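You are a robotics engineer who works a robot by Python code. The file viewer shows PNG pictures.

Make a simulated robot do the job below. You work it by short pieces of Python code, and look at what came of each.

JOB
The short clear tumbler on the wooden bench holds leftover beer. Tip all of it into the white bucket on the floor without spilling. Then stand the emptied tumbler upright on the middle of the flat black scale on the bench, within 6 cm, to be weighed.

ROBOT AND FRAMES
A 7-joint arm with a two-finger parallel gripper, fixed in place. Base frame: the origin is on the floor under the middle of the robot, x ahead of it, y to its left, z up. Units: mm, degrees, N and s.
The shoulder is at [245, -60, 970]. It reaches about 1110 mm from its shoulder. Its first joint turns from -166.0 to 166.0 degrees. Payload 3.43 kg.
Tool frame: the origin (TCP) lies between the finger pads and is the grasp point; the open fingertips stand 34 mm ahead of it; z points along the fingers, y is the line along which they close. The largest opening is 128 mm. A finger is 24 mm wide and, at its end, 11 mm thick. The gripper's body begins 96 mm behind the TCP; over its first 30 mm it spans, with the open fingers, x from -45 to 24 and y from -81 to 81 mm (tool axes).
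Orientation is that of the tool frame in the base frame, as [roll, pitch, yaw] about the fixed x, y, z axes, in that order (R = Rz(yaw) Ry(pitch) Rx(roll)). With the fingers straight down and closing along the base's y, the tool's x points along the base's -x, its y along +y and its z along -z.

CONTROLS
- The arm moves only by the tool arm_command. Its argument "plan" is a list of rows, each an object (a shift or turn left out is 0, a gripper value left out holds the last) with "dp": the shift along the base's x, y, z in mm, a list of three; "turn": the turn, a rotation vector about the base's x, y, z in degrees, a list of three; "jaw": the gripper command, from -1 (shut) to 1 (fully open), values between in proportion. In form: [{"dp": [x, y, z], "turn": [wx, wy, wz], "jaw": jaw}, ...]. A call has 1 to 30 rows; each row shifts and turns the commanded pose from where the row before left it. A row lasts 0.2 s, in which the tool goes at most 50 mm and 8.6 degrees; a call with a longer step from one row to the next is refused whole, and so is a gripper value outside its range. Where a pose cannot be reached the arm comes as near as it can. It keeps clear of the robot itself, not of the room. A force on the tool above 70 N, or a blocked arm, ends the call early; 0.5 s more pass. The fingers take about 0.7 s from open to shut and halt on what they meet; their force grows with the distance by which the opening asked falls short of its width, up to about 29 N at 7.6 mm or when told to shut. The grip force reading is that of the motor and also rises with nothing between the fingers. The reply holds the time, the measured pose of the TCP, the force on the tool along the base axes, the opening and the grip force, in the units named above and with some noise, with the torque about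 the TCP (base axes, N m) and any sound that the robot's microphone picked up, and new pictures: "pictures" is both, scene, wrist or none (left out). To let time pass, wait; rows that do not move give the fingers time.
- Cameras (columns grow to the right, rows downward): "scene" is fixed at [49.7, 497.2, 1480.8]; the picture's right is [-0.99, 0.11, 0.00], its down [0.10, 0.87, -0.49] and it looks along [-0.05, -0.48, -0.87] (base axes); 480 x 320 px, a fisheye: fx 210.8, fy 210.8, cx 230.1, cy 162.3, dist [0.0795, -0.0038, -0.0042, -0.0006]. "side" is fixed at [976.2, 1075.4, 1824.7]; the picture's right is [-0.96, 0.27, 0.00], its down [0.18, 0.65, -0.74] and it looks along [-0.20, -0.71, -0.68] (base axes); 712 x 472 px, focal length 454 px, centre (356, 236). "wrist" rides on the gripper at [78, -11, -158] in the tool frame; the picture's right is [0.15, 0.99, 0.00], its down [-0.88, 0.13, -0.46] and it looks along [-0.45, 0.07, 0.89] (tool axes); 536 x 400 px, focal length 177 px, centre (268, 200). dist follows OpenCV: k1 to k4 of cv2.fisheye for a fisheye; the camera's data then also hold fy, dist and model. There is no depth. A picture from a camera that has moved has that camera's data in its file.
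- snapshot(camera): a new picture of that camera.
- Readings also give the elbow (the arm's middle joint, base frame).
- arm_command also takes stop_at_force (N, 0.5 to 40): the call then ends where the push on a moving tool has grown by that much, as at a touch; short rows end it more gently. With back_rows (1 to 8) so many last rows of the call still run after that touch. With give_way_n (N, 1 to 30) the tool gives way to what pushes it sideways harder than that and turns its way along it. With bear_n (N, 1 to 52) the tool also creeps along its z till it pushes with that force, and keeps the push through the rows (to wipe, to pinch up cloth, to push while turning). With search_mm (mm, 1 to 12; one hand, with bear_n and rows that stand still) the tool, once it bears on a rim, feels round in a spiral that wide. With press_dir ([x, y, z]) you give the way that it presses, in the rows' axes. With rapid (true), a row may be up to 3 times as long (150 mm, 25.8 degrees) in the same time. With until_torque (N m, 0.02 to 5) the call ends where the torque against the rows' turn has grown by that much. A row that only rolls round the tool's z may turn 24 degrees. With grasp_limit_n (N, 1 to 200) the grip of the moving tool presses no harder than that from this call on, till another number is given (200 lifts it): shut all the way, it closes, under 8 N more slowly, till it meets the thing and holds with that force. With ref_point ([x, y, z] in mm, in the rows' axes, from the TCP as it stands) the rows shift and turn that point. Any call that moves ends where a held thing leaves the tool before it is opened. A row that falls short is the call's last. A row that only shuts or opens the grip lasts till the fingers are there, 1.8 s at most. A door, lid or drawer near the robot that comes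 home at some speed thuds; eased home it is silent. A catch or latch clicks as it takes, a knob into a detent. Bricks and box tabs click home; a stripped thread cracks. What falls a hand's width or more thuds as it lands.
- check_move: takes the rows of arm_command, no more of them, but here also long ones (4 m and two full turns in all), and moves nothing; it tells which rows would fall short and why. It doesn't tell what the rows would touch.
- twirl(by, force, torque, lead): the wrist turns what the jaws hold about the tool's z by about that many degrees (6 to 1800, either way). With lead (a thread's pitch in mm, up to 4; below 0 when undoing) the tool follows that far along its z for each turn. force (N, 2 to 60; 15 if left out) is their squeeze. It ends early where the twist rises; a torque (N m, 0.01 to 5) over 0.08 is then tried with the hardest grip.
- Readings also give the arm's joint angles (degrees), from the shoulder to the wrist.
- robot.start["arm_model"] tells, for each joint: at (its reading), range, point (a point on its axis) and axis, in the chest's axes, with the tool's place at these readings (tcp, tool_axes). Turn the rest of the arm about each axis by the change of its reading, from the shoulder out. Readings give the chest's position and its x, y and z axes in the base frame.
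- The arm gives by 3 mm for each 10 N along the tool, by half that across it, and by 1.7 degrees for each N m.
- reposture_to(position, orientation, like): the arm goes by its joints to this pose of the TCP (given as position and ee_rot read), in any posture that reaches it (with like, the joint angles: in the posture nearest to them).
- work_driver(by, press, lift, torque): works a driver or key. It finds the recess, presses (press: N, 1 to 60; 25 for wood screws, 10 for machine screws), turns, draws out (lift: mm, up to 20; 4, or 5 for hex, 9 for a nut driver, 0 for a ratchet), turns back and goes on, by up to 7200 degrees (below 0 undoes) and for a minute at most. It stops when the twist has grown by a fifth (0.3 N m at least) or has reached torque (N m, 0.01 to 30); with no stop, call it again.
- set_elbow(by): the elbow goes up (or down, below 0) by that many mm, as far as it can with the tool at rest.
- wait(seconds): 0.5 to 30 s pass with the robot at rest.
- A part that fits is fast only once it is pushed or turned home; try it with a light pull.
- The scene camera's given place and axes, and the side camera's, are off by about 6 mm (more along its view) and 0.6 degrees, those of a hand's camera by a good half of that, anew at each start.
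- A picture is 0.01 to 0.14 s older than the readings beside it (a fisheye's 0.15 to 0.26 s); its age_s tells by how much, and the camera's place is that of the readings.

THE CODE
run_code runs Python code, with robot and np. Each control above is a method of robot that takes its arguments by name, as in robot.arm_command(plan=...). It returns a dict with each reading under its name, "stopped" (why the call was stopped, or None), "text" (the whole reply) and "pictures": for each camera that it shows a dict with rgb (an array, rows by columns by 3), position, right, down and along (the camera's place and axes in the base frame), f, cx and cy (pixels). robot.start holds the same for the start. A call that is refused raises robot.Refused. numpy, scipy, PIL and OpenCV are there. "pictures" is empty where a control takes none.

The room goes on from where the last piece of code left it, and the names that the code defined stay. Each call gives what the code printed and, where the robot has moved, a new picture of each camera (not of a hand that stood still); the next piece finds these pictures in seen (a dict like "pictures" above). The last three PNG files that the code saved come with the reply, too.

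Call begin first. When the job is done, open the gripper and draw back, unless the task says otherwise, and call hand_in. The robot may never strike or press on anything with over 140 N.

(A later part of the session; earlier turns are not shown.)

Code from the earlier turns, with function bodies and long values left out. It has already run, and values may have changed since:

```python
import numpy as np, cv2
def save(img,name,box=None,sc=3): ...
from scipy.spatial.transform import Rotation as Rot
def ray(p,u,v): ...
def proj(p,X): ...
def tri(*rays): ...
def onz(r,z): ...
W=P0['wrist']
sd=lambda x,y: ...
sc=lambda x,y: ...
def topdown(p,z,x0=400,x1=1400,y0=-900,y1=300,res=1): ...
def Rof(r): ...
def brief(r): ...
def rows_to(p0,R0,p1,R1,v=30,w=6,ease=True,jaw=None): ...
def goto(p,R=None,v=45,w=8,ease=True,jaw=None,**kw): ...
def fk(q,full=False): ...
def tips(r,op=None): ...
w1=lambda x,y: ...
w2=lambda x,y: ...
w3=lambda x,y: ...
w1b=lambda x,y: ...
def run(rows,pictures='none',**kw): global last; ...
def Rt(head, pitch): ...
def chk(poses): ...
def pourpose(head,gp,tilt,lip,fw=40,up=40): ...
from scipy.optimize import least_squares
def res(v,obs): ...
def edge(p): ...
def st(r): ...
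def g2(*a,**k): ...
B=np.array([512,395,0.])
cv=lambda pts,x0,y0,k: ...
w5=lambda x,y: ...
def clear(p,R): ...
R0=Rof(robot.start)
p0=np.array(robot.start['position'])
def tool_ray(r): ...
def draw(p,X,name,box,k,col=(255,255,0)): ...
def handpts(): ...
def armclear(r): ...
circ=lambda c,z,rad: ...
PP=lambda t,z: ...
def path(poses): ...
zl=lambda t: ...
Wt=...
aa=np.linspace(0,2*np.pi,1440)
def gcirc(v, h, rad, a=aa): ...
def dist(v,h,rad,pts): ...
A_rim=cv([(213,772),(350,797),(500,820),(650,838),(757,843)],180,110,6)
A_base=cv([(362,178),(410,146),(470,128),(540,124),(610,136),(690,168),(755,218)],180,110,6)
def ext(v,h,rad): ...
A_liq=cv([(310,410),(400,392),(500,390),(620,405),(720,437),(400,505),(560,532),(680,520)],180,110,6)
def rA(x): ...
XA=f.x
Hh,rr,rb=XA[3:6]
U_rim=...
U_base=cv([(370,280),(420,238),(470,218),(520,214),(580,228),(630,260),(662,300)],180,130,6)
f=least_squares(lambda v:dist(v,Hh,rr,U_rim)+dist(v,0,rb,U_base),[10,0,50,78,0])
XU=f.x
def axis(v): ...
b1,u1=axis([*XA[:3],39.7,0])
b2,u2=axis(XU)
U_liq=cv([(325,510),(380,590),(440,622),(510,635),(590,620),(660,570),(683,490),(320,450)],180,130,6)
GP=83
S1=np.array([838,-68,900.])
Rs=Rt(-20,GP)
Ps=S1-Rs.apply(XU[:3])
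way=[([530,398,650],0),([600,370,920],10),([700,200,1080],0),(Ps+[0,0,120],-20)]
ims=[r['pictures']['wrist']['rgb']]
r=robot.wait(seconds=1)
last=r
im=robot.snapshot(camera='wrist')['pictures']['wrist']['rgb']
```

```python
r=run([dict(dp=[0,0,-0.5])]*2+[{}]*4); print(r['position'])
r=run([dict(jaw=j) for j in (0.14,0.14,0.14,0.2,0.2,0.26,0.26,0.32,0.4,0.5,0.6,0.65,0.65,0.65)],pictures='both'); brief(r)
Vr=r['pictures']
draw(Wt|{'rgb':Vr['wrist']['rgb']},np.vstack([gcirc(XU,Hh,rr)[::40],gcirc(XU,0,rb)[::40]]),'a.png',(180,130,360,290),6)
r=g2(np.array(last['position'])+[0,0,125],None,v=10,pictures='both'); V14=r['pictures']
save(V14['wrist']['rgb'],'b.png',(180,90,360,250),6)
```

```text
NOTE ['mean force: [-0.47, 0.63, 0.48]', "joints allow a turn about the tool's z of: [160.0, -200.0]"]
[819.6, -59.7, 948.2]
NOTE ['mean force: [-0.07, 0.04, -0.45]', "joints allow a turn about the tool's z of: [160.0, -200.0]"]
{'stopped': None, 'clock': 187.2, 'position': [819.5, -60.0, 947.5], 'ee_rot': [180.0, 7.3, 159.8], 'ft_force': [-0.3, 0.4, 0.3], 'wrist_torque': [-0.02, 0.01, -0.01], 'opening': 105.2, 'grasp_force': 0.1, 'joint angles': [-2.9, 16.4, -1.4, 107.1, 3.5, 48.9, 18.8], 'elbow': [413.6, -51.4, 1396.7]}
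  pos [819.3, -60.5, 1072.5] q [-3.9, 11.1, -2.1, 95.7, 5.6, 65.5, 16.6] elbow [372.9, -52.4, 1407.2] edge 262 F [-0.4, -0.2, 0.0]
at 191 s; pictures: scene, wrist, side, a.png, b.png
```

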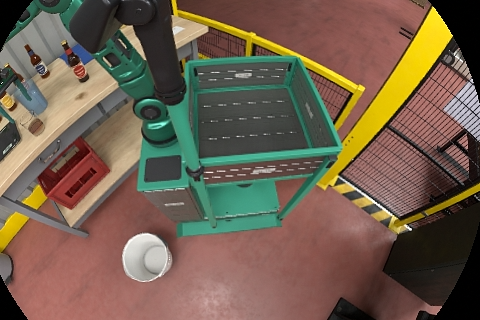

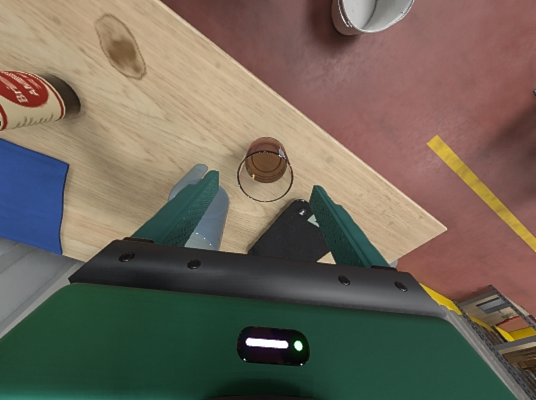

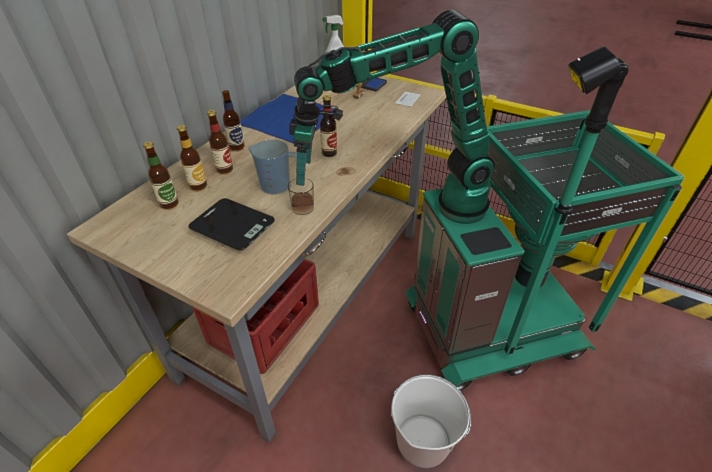

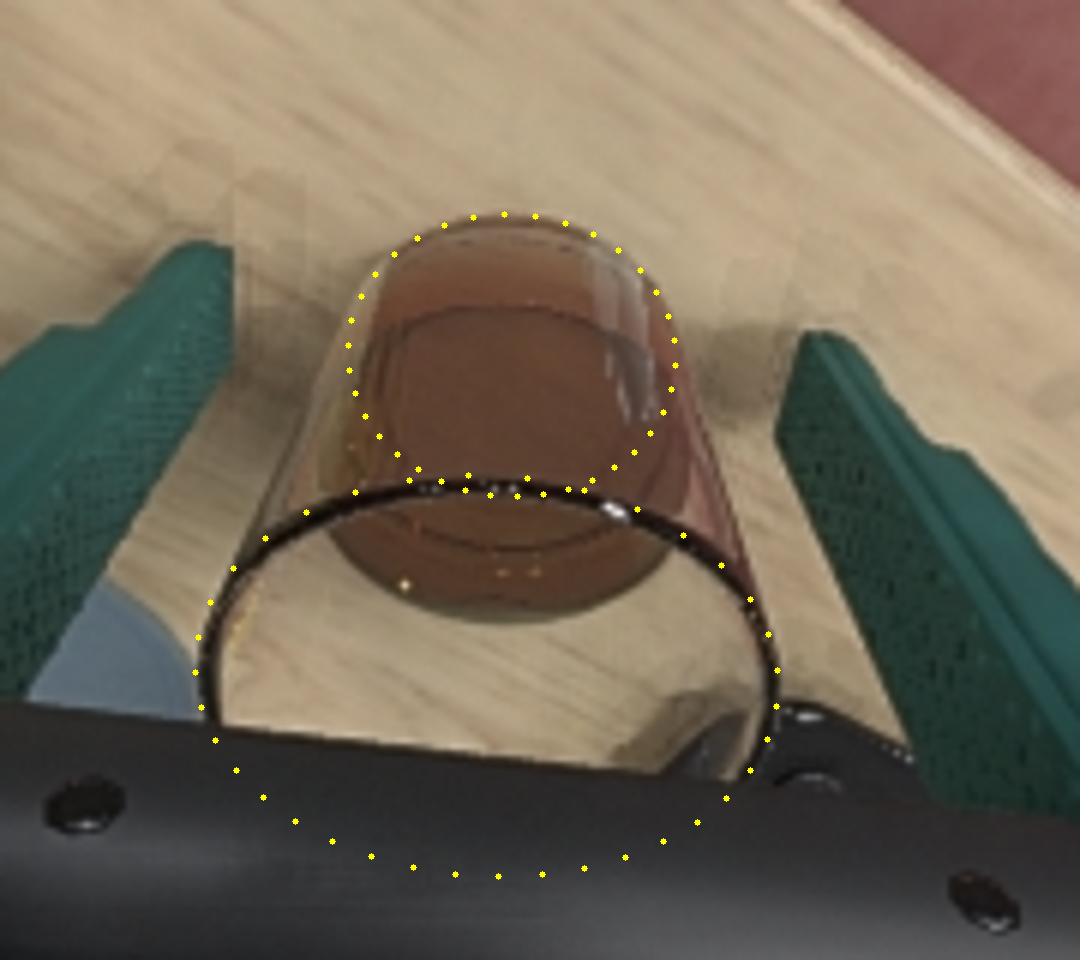

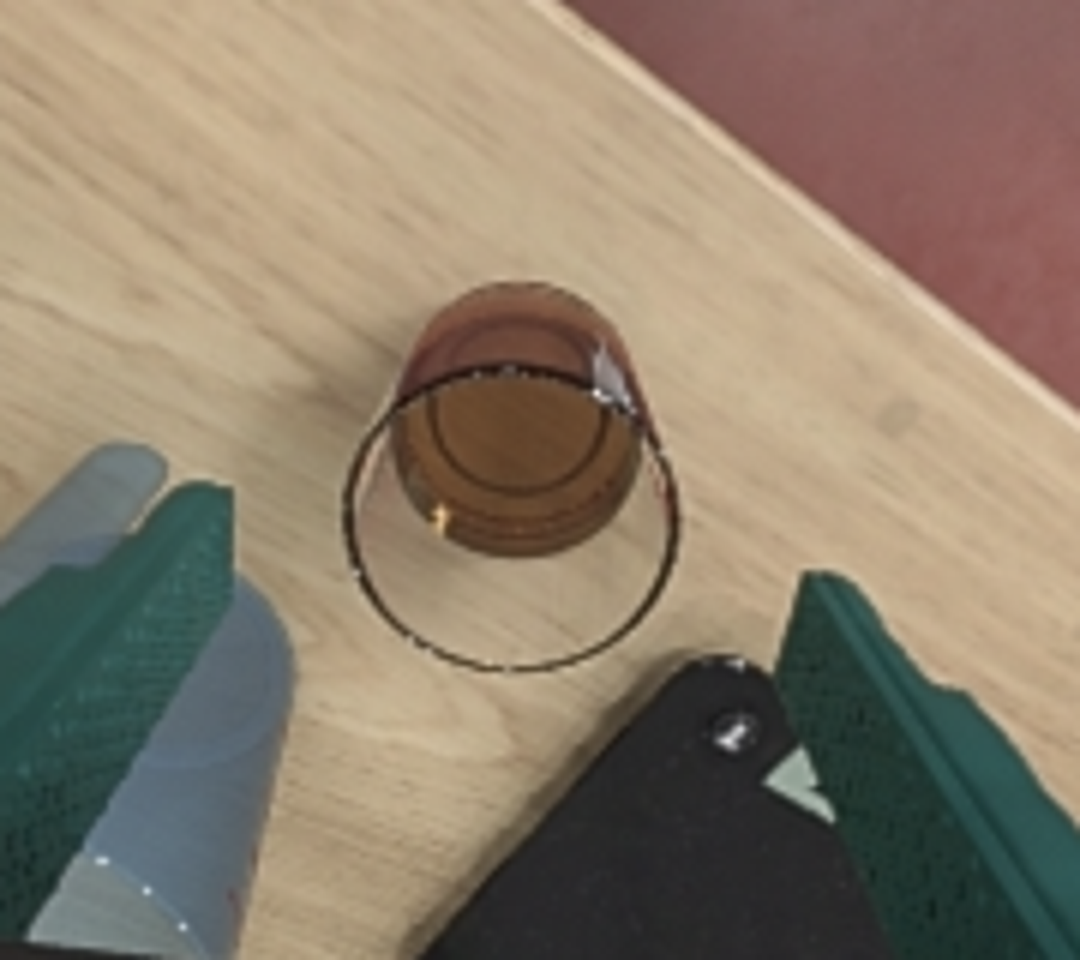

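```python
rim2=[(V14['wrist'],cv([(342,520),(380,417),(450,372),(515,364),(600,388),(660,445),(682,520),(650,612),(590,657),(510,673),(420,648),(355,575)],180,90,6)),
      (Vr['wrist'],cv([(207,718),(197,670),(220,590),(290,518),(380,483),(480,475),(580,487),(680,528),(752,603),(780,680),(748,780)],180,130,6))]
f=least_squares(res,[838,-68,993,40],args=(rim2,)); print(f.x,np.round(f.fun,1)); RIM2=f.x
HG2=-25; GP2=25; R2=Rt(HG2,GP2); fwd=Rot.from_euler('z',HG2,degrees=True).apply([1,0,0])
T2=np.array([RIM2[0],RIM2[1],933.])
print(chk([(T2-fwd*70+[0,0,150],R2),(T2-fwd*70+[0,0,35],R2),(T2,R2),(T2+[0,0,150],R2)]))
r=g2(T2-fwd*70+[0,0,150],R2,v=20,w=5,pictures='both'); V15=r['pictures']
draw(V15['wrist'],np.vstack([circ(T2,RIM2[2],RIM2[3]),circ(T2,901,35)]),'a.png',(120,0,420,260),4)
```

```text
[837.51630987 -69.9979409  994.34474997  40.68697252] [ 0.   0.8  1.   0.2 -0.4 -1.  -1.3 -0.6 -0.3  0.3  0.9  0.1 -0.8 -0.9
 -1.2  1.1  1.  -0.6  0.2  0.7 -1.5  0.   2.2]
every row is in reach
  pos [773.7, -39.2, 1083.2] q [-22.0, -2.3, 9.9, 136.0, 49.2, -2.4, 36.1] elbow [263.7, -45.4, 1426.7] edge 346 F [0.4, 0.7, -0.7]
at 196 s; pictures: scene, wrist, side, a.png
```

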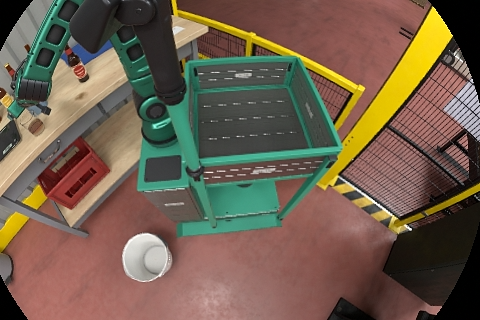

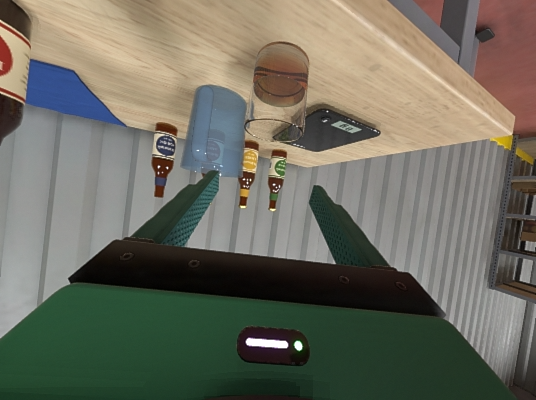

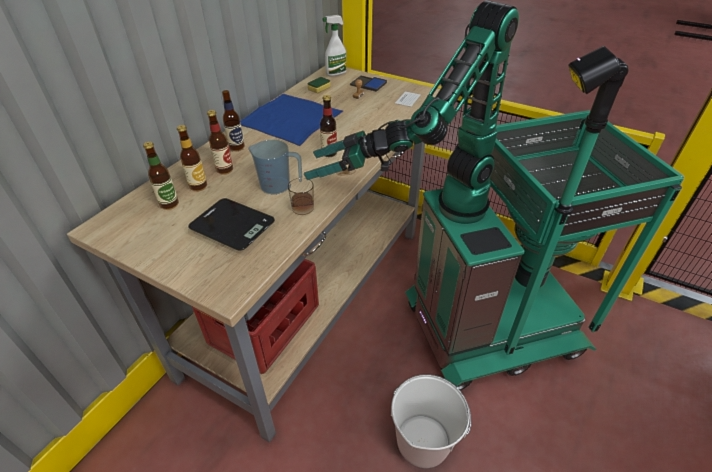

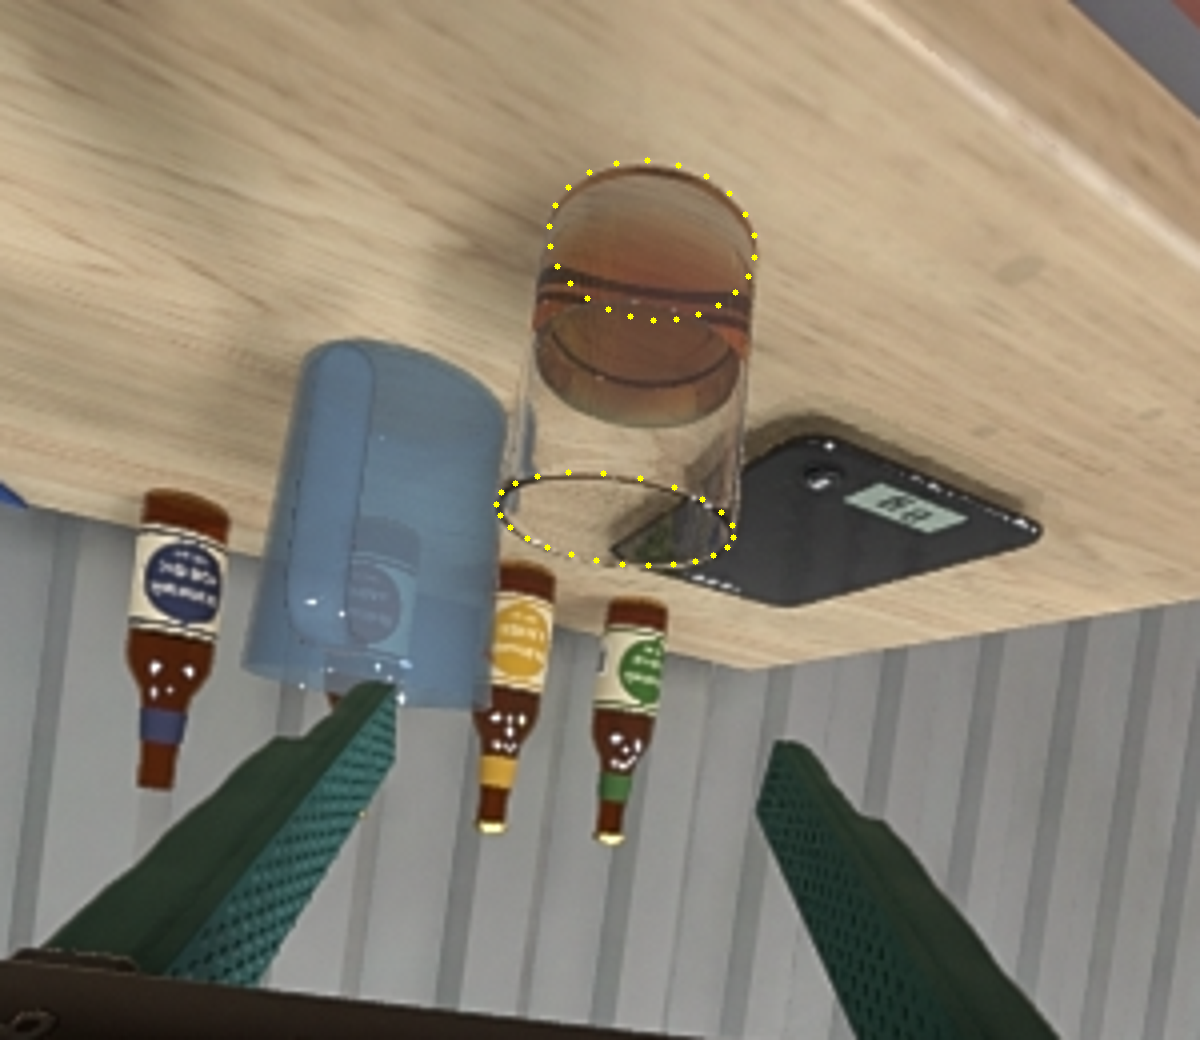

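```python
T2[2]=934.5
r=g2(T2-fwd*70+[0,0,35],R2,v=12,jaw=0.75)
r=g2(T2-fwd*10+[0,0,8],R2,v=4,ease=False,stop_at_force=4)
r=g2(T2,R2,v=2,ease=False,stop_at_force=4,pictures='both'); V16=r['pictures']; print(r['ee_rot'],r['opening'])
draw(V16['wrist'],np.vstack([circ(T2,RIM2[2],RIM2[3]),circ(T2,903,35)]),'a.png',(120,100,420,320),4)
save(robot.snapshot(camera='side')['pictures']['side']['rgb'],'b.png',(240,130,400,260),6)
```

```text
pos [774.9, -40.3, 970.8] q [-23.9, 12.4, 10.1, 144.3, 55.7, -16.3, 54.0] elbow [369.0, 1.6, 1405.0] edge 302 F [0.9, -0.2, 0.9]
  pos [828.8, -66.5, 940.6] q [-18.2, 19.3, 6.7, 138.7, 50.7, -24.0, 49.9] elbow [420.9, 2.9, 1387.5] edge 265 F [-0.8, 0.0, -0.4]
  pos [838.2, -70.8, 935.0] q [-17.5, 20.5, 6.3, 137.7, 50.1, -24.9, 49.4] elbow [430.2, 5.9, 1382.5] edge 260 F [0.2, 0.5, 0.1]
[179.3, 65.0, 154.3] 112.5
at 205 s; pictures: scene, wrist, side, a.png, b.png
```

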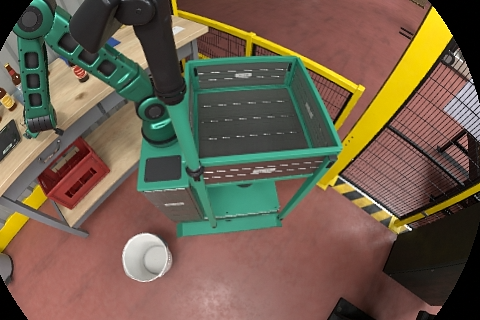

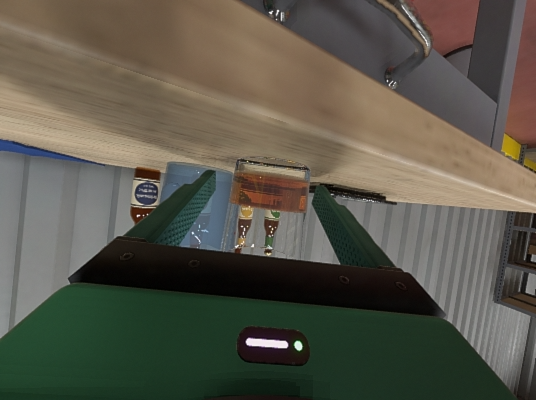

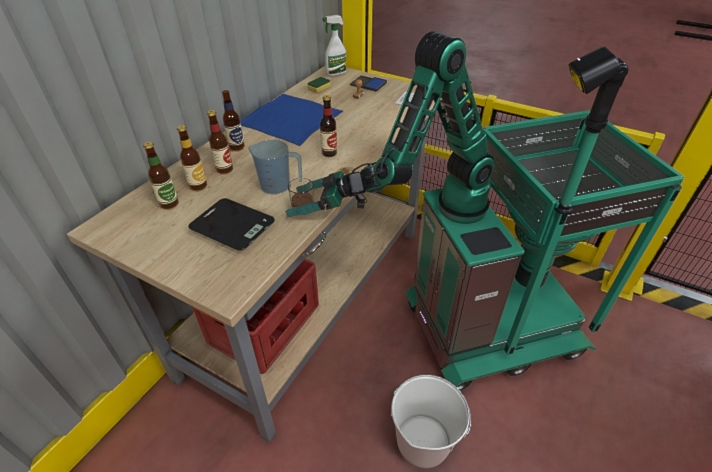

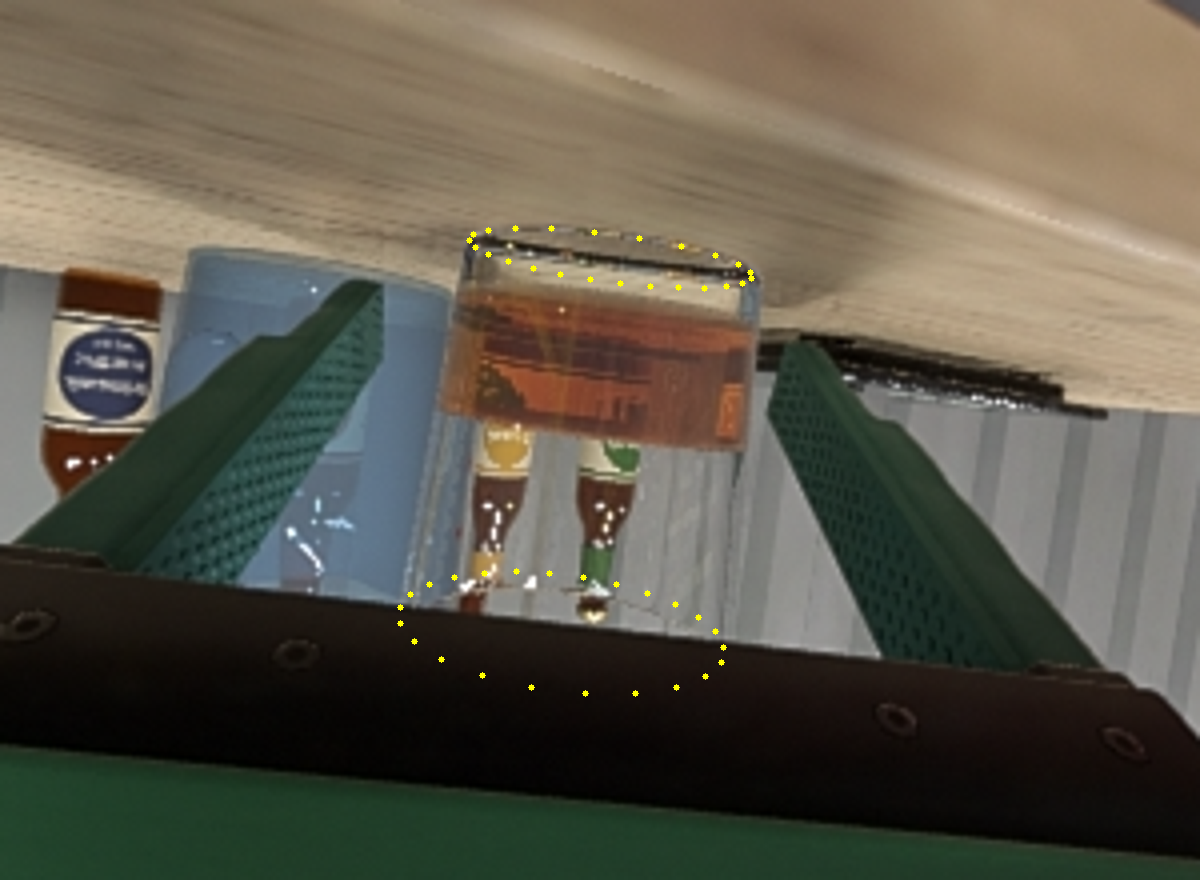

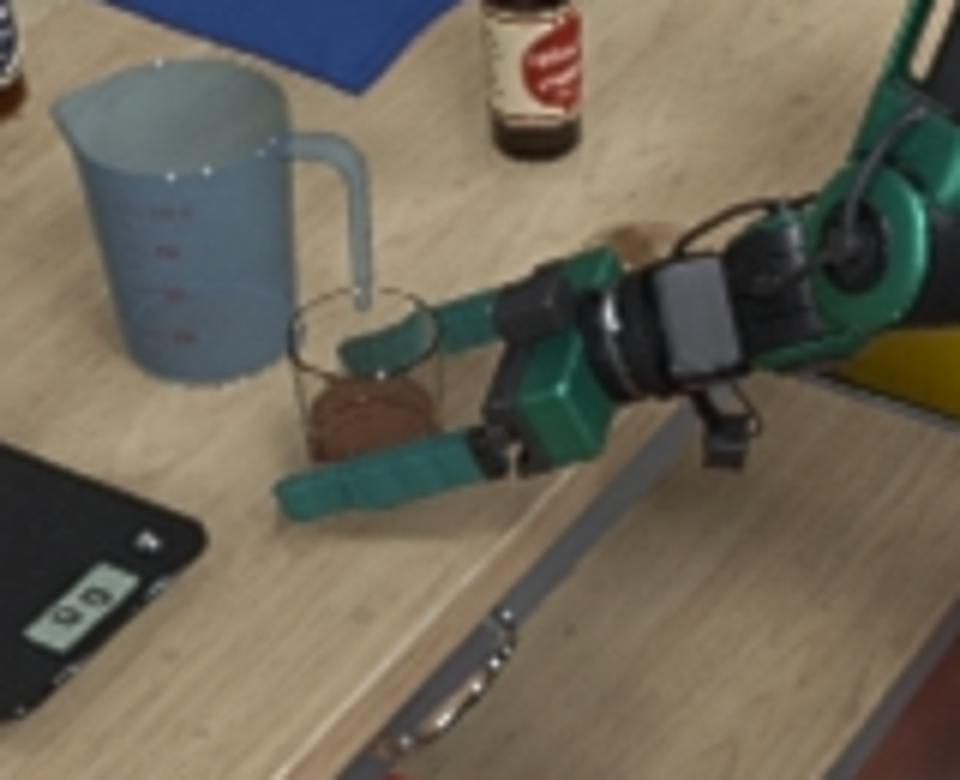

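```python
lat=R2.apply([0,1,0])
r=run([dict(dp=((lat*2.5-fwd*2+[0,0,-0.5])/3).tolist())]*3+[{}]*2)
r=run([dict(jaw=j) for j in (0.6,0.5,0.4,0.35,0.35,0.35)])
r=run([dict(jaw=j) for j in (0.3,0.25,0.2,0.15,0.1,0.05,0.0,-0.2,-0.5,-1,-1,-1,-1,-1)],grasp_limit_n=200,pictures='both'); brief(r)
Pg2=np.array(r['position']); Rg2=Rof(r); V17=r['pictures']
r=g2(Pg2+[0,0,40],Rg2,v=5)
r=robot.wait(seconds=2); last=r; print(r['text'])
Vb=robot.snapshot(camera='wrist')['pictures']['wrist']
save(V17['wrist']['rgb'],'a.png',(180,130,360,290),6)
save(Vb['rgb'],'b.png',(180,130,360,290),6)
```

```text
NOTE ['mean force: [0.21, 0.26, 0.33]', "joints allow a turn about the tool's z of: [120.0, -220.0]"]
NOTE ['mean force: [-0.1, -0.04, 0.38]', "joints allow a turn about the tool's z of: [120.0, -220.0]"]
NOTE ['mean force: [-0.51, 0.3, -0.02]', "joints allow a turn about the tool's z of: [120.0, -220.0]"]
{'stopped': None, 'clock': 211.2, 'position': [837.2, -66.4, 933.4], 'ee_rot': [179.8, 64.8, 154.9], 'ft_force': [-1.1, 0.6, -0.1], 'wrist_torque': [0.1, -0.03, 0.07], 'opening': 74.0, 'grasp_force': 28.7, 'joint angles': [-17.8, 20.5, 6.5, 137.6, 50.1, -24.4, 49.2], 'elbow': [434.2, 6.0, 1382.7]}
  pos [837.3, -67.5, 974.2] q [-16.8, 14.8, 6.9, 136.1, 47.1, -19.6, 43.2] elbow [395.5, -11.1, 1401.1] edge 274 F [0.2, 0.6, -4.1]
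clock: 216.3
position: [837.3, -67.4, 974.3]
ee_rot: [179.8, 64.7, 155.0]
ft_force: [-0.1, -0.2, -3.1]
mean force: [-0.09, -0.03, -3.61]
wrist_torque: [-0.01, -0.03, 0.03]
opening: 74.0
grasp_force: 28.7
joint angles: [-16.8, 14.8, 6.9, 136.1, 47.1, -19.6, 43.3]
elbow: [395.5, -11.1, 1401.1]
chest position: [258.3, 0.5, 966.7]
chest axes: [[0.9999, 0.0, -0.0138], [0.0, 1.0, 0.0], [0.0138, 0.0, 0.9999]]
at 216 s; pictures: scene, wrist, side, a.png, b.png
```

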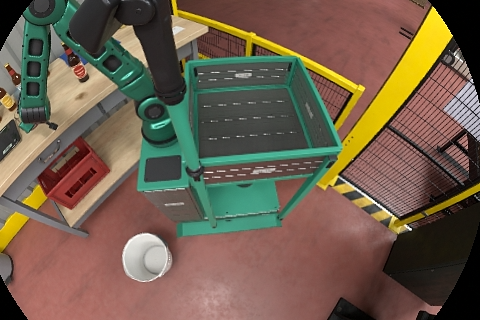

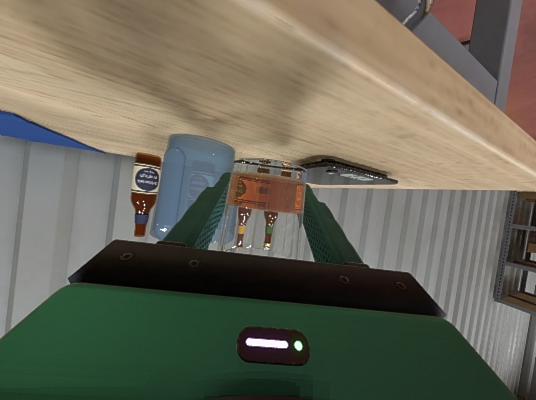

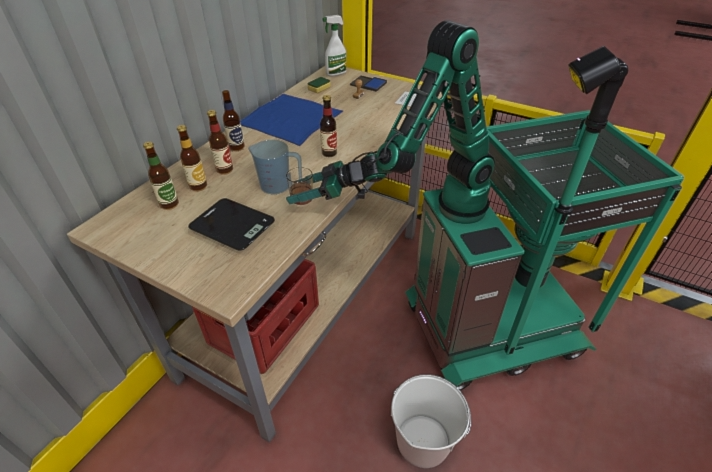

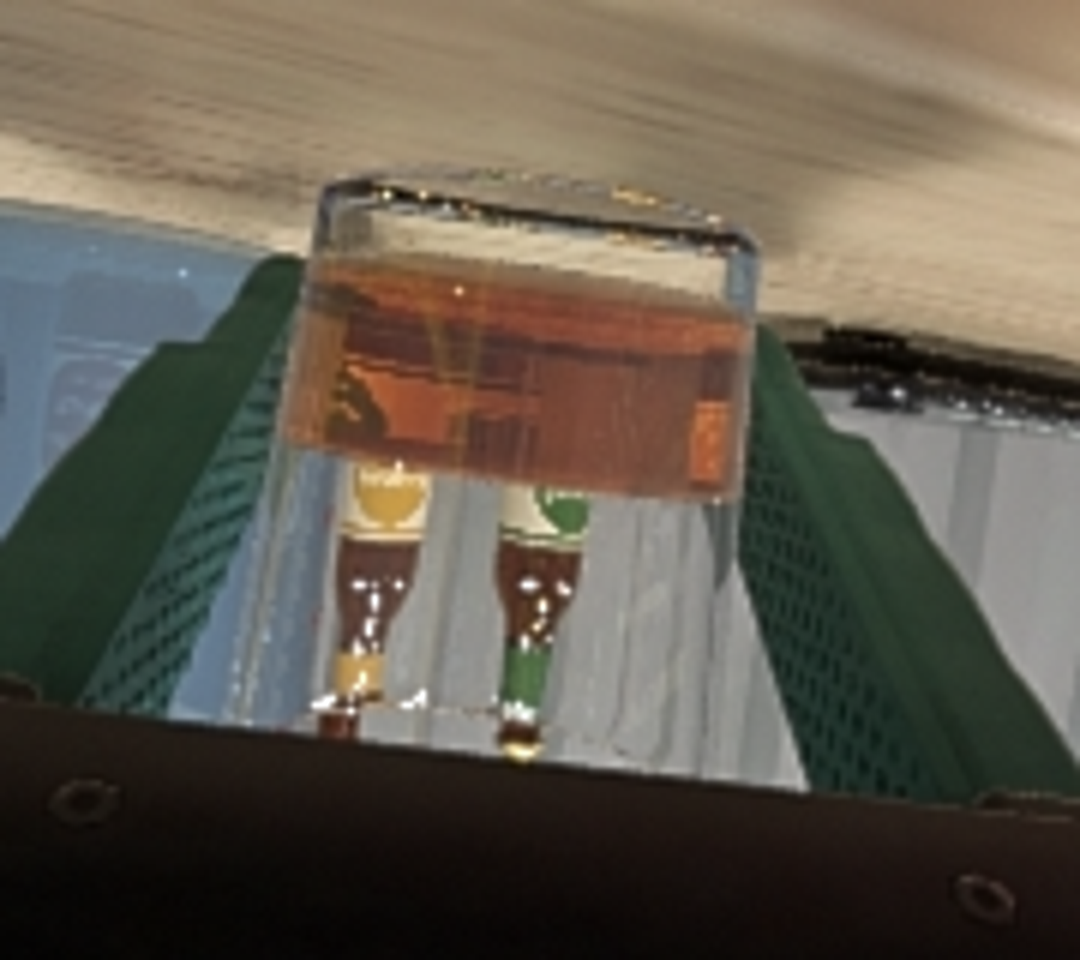

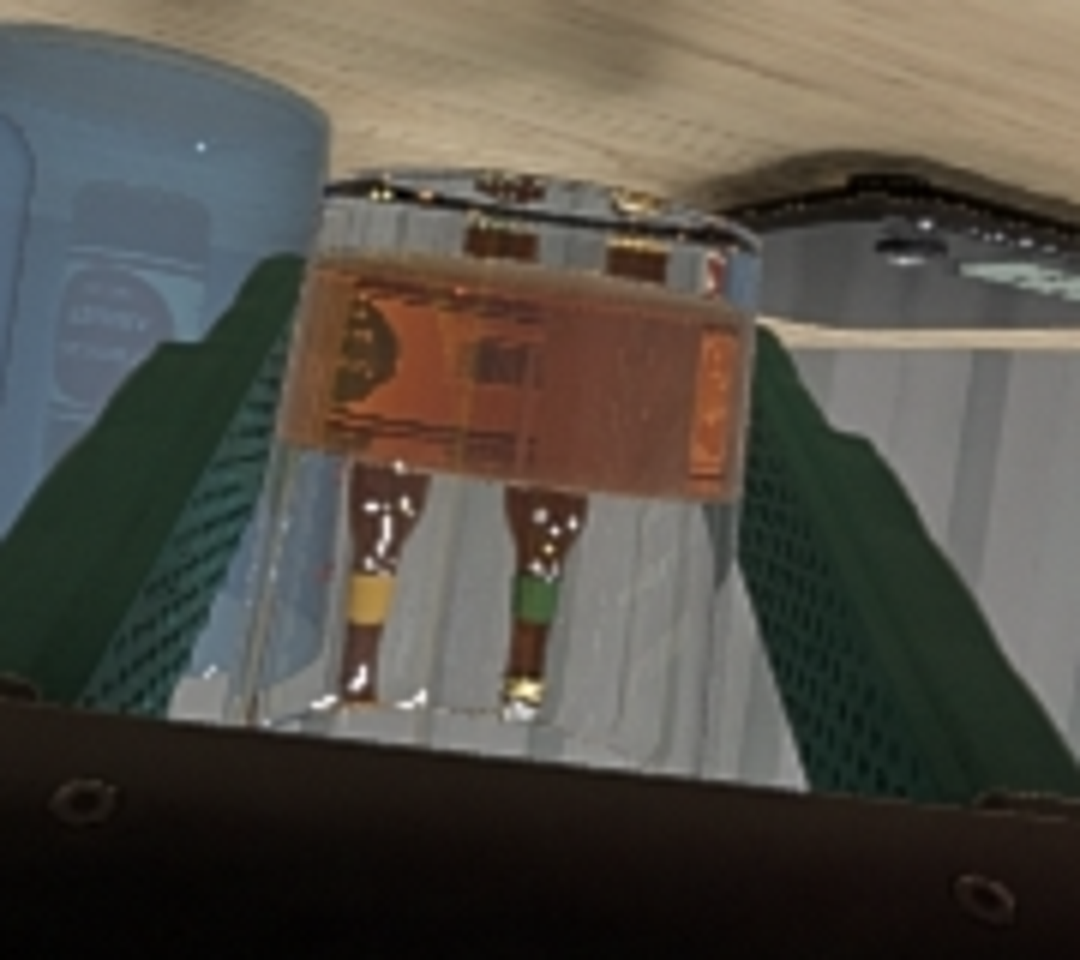

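```python
GP2=25.2
L=np.array([508,397,0.])
PP=lambda t,z: pourpose(0,GP2,t,L+[0,0,z],fw=42,up=61)
way=[([835,-50,1120],-15),([770,220,1110],10),([680,400,950],22),([590,430,700],15)]
pp=[PP(t,z) for t,z in [(15,480),(35,370),(50,310),(75,285),(100,285),(115,295),(128,305)]]
c=chk([(p,Rt(h,GP2)) for p,h in way]+pp); print(c)
assert 'every row' in c
for p,h in way:
    r=g2(p,Rt(h,GP2),v=18,w=3,pictures='both'); print('  grip',r['opening'],r['grasp_force'],r['ee_rot'])
for q in pp[:3]:
    r=g2(*q,v=14,w=2.5,pictures='both'); print('  grip',r['opening'],r['grasp_force'],r['ee_rot'])
draw(r['pictures']['wrist'],np.vstack([circ(B,257,141),[L+[0,0,0]],[L+[0,0,310]]]),'a.png',(100,30,440,300),3)
save(robot.snapshot(camera='side')['pictures']['side']['rgb'],'b.png',(360,320,520,472),6)
```

```text
every row is in reach
  pos [834.9, -49.2, 1118.4] q [-12.5, -3.3, 5.8, 128.9, 30.6, -6.4, 19.2] elbow [258.2, -52.4, 1426.8] edge 345 F [-0.3, 0.8, -2.6]
  grip 74.0 28.4 [-179.4, 65.3, 165.0]
  pos [771.2, 220.4, 1112.5] q [-26.4, -1.2, 20.7, 127.8, 33.2, -5.5, 21.6] elbow [261.0, -34.0, 1426.9] edge 356 F [-0.1, -0.1, -3.8]
  grip 74.0 28.0 [179.6, 64.5, -170.4]
  pos [678.0, 400.2, 949.1] q [-46.2, 24.2, 29.3, 129.7, 56.8, -22.0, 41.8] elbow [382.2, 113.7, 1370.7] edge 370 F [0.6, 0.0, -3.5]
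  grip 74.0 28.4 [179.4, 64.8, -158.0]
  pos [589.5, 429.4, 699.2] q [-78.7, 59.6, 8.7, 122.8, 72.2, -20.4, 82.4] elbow [319.9, 345.5, 1164.4] edge 574 F [0.7, 0.0, -3.2]
  grip 74.0 28.2 [-179.6, 64.8, -164.6]
  pos [451.8, 397.2, 432.2] q [-86.4, 85.7, 14.2, 101.3, 64.9, -4.9, 94.6] elbow [262.7, 397.5, 962.9] edge 652 F [-1.5, 0.4, -3.0]
  grip 74.0 27.7 [179.9, 49.6, 180.0]
  pos [437.2, 396.9, 344.2] q [-75.8, 87.7, 15.8, 98.4, 46.6, -10.9, 82.6] elbow [349.3, 387.8, 948.6] edge 582 F [0.6, -0.5, -3.2]
  grip 74.0 28.3 [-179.8, 30.0, -179.9]
  pos [435.6, 397.1, 303.6] q [-65.9, 88.4, 16.0, 96.2, 30.6, -10.1, 69.5] elbow [419.5, 361.1, 943.1] edge 513 F [-0.6, 0.4, -3.0]
  grip 74.0 27.6 [180.0, 14.8, 179.9]
at 249 s; pictures: scene, wrist, side, a.png, b.png
```

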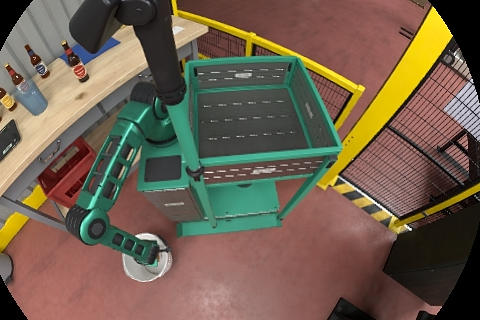

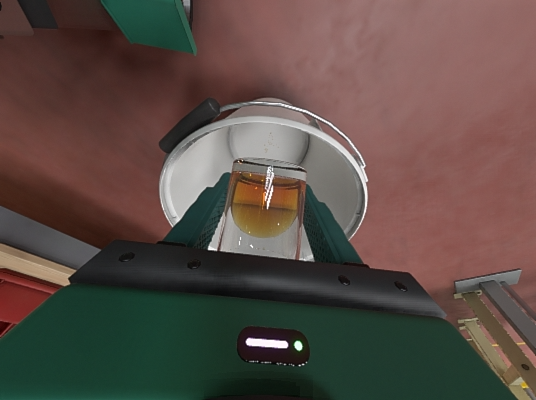

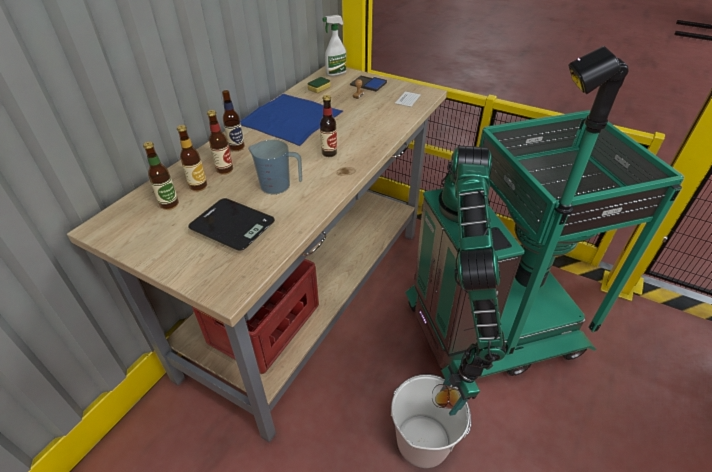

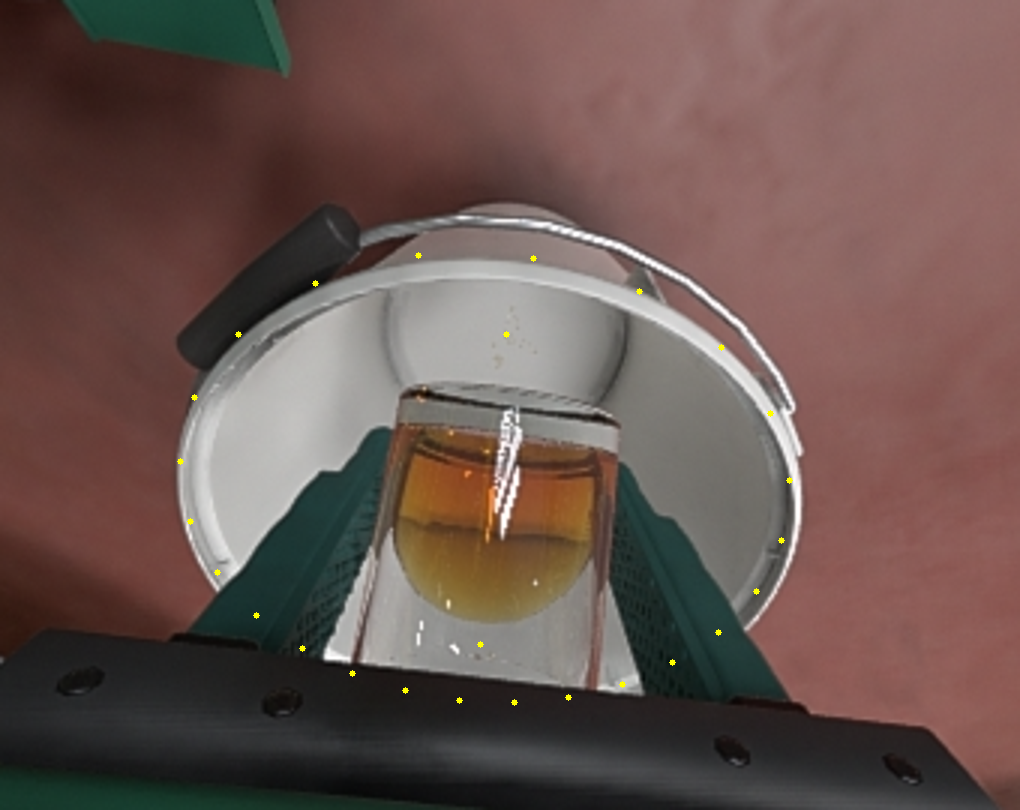

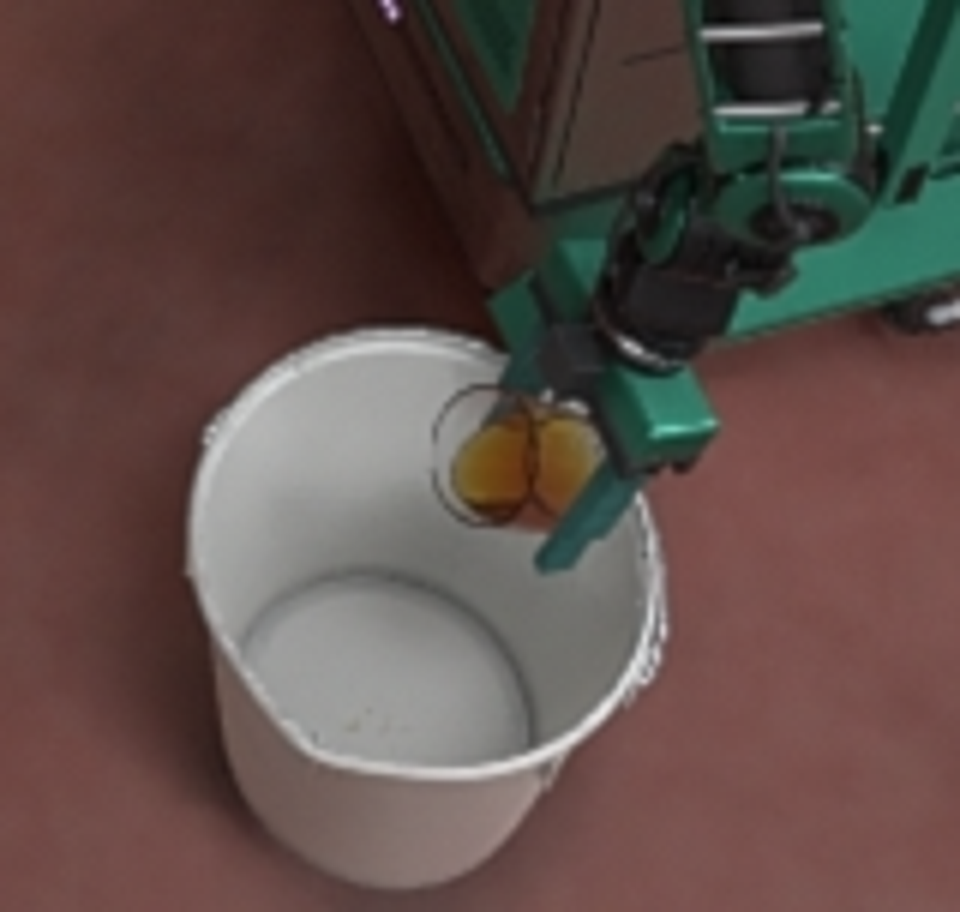

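```python
L=np.array([512,397,0.])
zl=lambda t: np.interp(t,[50,75,100,115,128],[310,287,285,295,305])
rows=path([PP(t,zl(t)) for t in np.linspace(50,95,31)[1:]])
c=robot.check_move(plan=rows)['text']; print(c)
assert 'every row' in c
r=run(rows,pictures='both'); st(r)
r=robot.wait(seconds=2); last=r; print(r['opening'],[l for l in r['text'].split('\n') if 'mean' in l or 'sound' in l])
save(robot.snapshot(camera='wrist')['pictures']['wrist']['rgb'],'a.png',(100,60,440,300),3)
save(robot.snapshot(camera='side')['pictures']['side']['rgb'],'b.png',(360,320,520,472),6)
save(robot.snapshot(camera='scene')['pictures']['scene']['rgb'],'c.png',(90,200,200,310),8)
```

```text
every row is in reach
NOTE ["joints allow a turn about the tool's z of: [170.0, -260.0]"]
  pos [454.8, 396.8, 331.1] q [-39.8, 89.7, 18.5, 83.6, -1.2, 28.9, 44.0] elbow [586.1, 241.6, 934.0] edge 310 F [-0.6, -0.8, -3.1]
73.9 ['mean force: [0.1, -0.09, -2.63]']
at 257 s; pictures: scene, wrist, side, a.png, b.png, c.png
```

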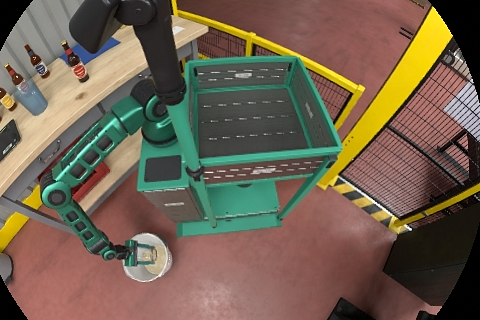

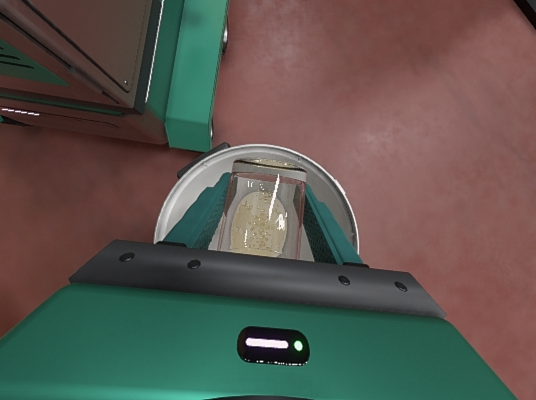

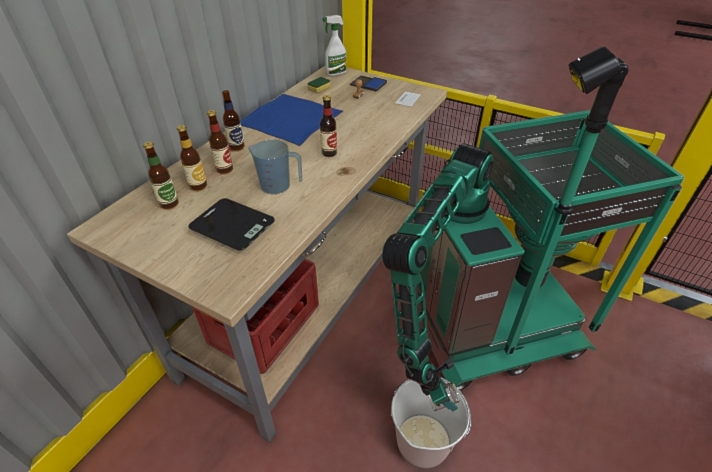

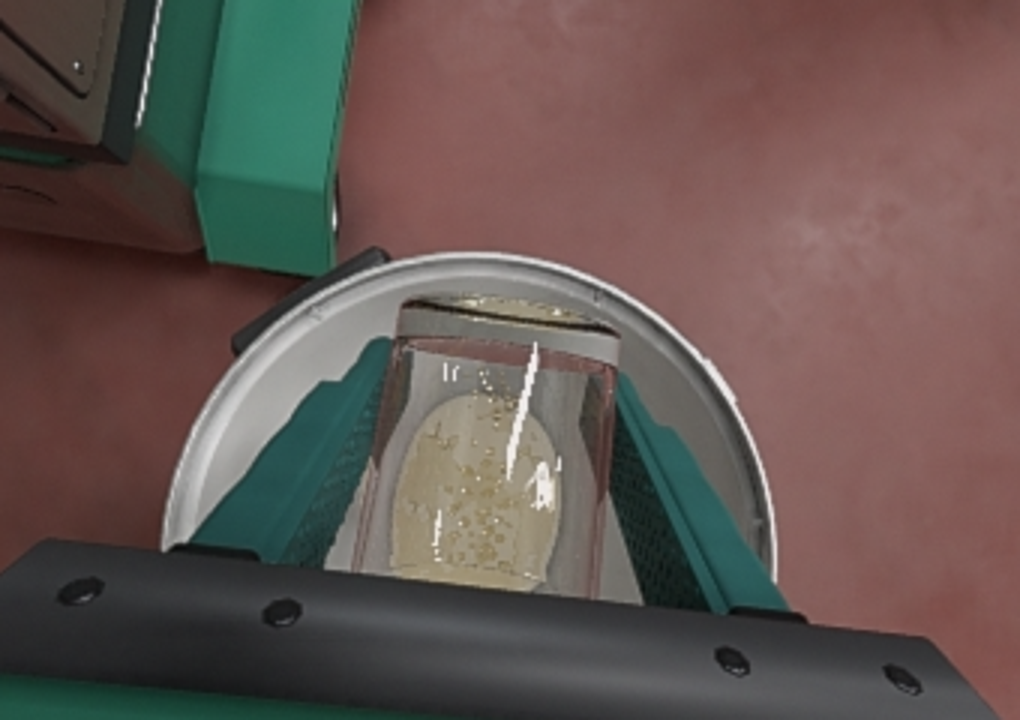

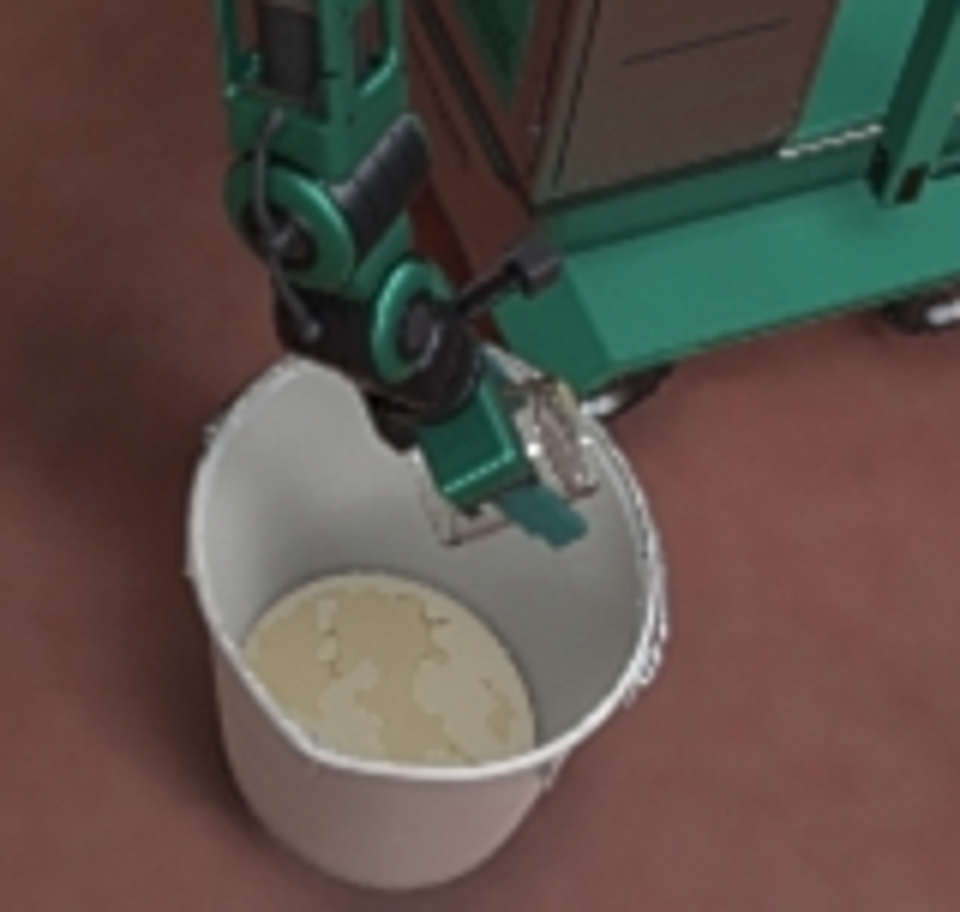

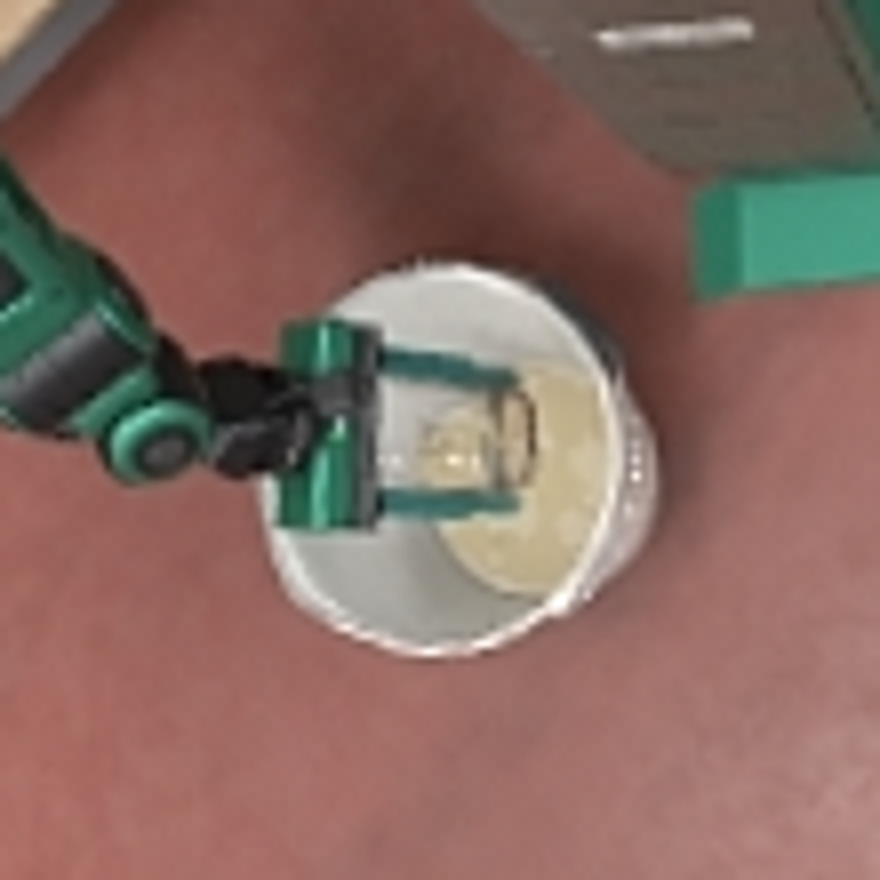

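```python
for t0,t1 in ((95,112),(112,128)):
    rows=path([PP(t,zl(t)) for t in np.linspace(t0,t1,12)[1:]])
    c=robot.check_move(plan=rows)['text']; print(c)
    assert 'every row' in c
    r=run(rows); st(r)
    if edge(r['elbow'])<170: break
r=robot.wait(seconds=10); last=r; print(r['opening'],[l for l in r['text'].split('\n') if 'mean' in l or 'sound' in l])
save(robot.snapshot(camera='wrist')['pictures']['wrist']['rgb'],'a.png',(180,130,360,290),6)
save(robot.snapshot(camera='side')['pictures']['side']['rgb'],'b.png',(360,320,520,472),6)
```

```text
every row is in reach
NOTE ["joints allow a turn about the tool's z of: [190.0, -260.0]"]
  pos [471.4, 396.4, 357.9] q [-32.8, 95.5, 22.1, 71.1, -7.6, 51.4, 42.3] elbow [615.0, 197.2, 887.9] edge 258 F [0.5, 0.1, -3.2]
every row is in reach
NOTE ["joints allow a turn about the tool's z of: [200.0, -260.0]"]
  pos [489.8, 396.7, 373.7] q [-28.4, 105.7, 29.8, 53.3, -9.7, 75.4, 43.9] elbow [610.5, 164.3, 811.0] edge 239 F [-0.1, 0.0, -2.7]
73.9 ['mean force: [0.02, -0.04, -2.6]']
at 273 s; pictures: scene, wrist, side, a.png, b.png
```

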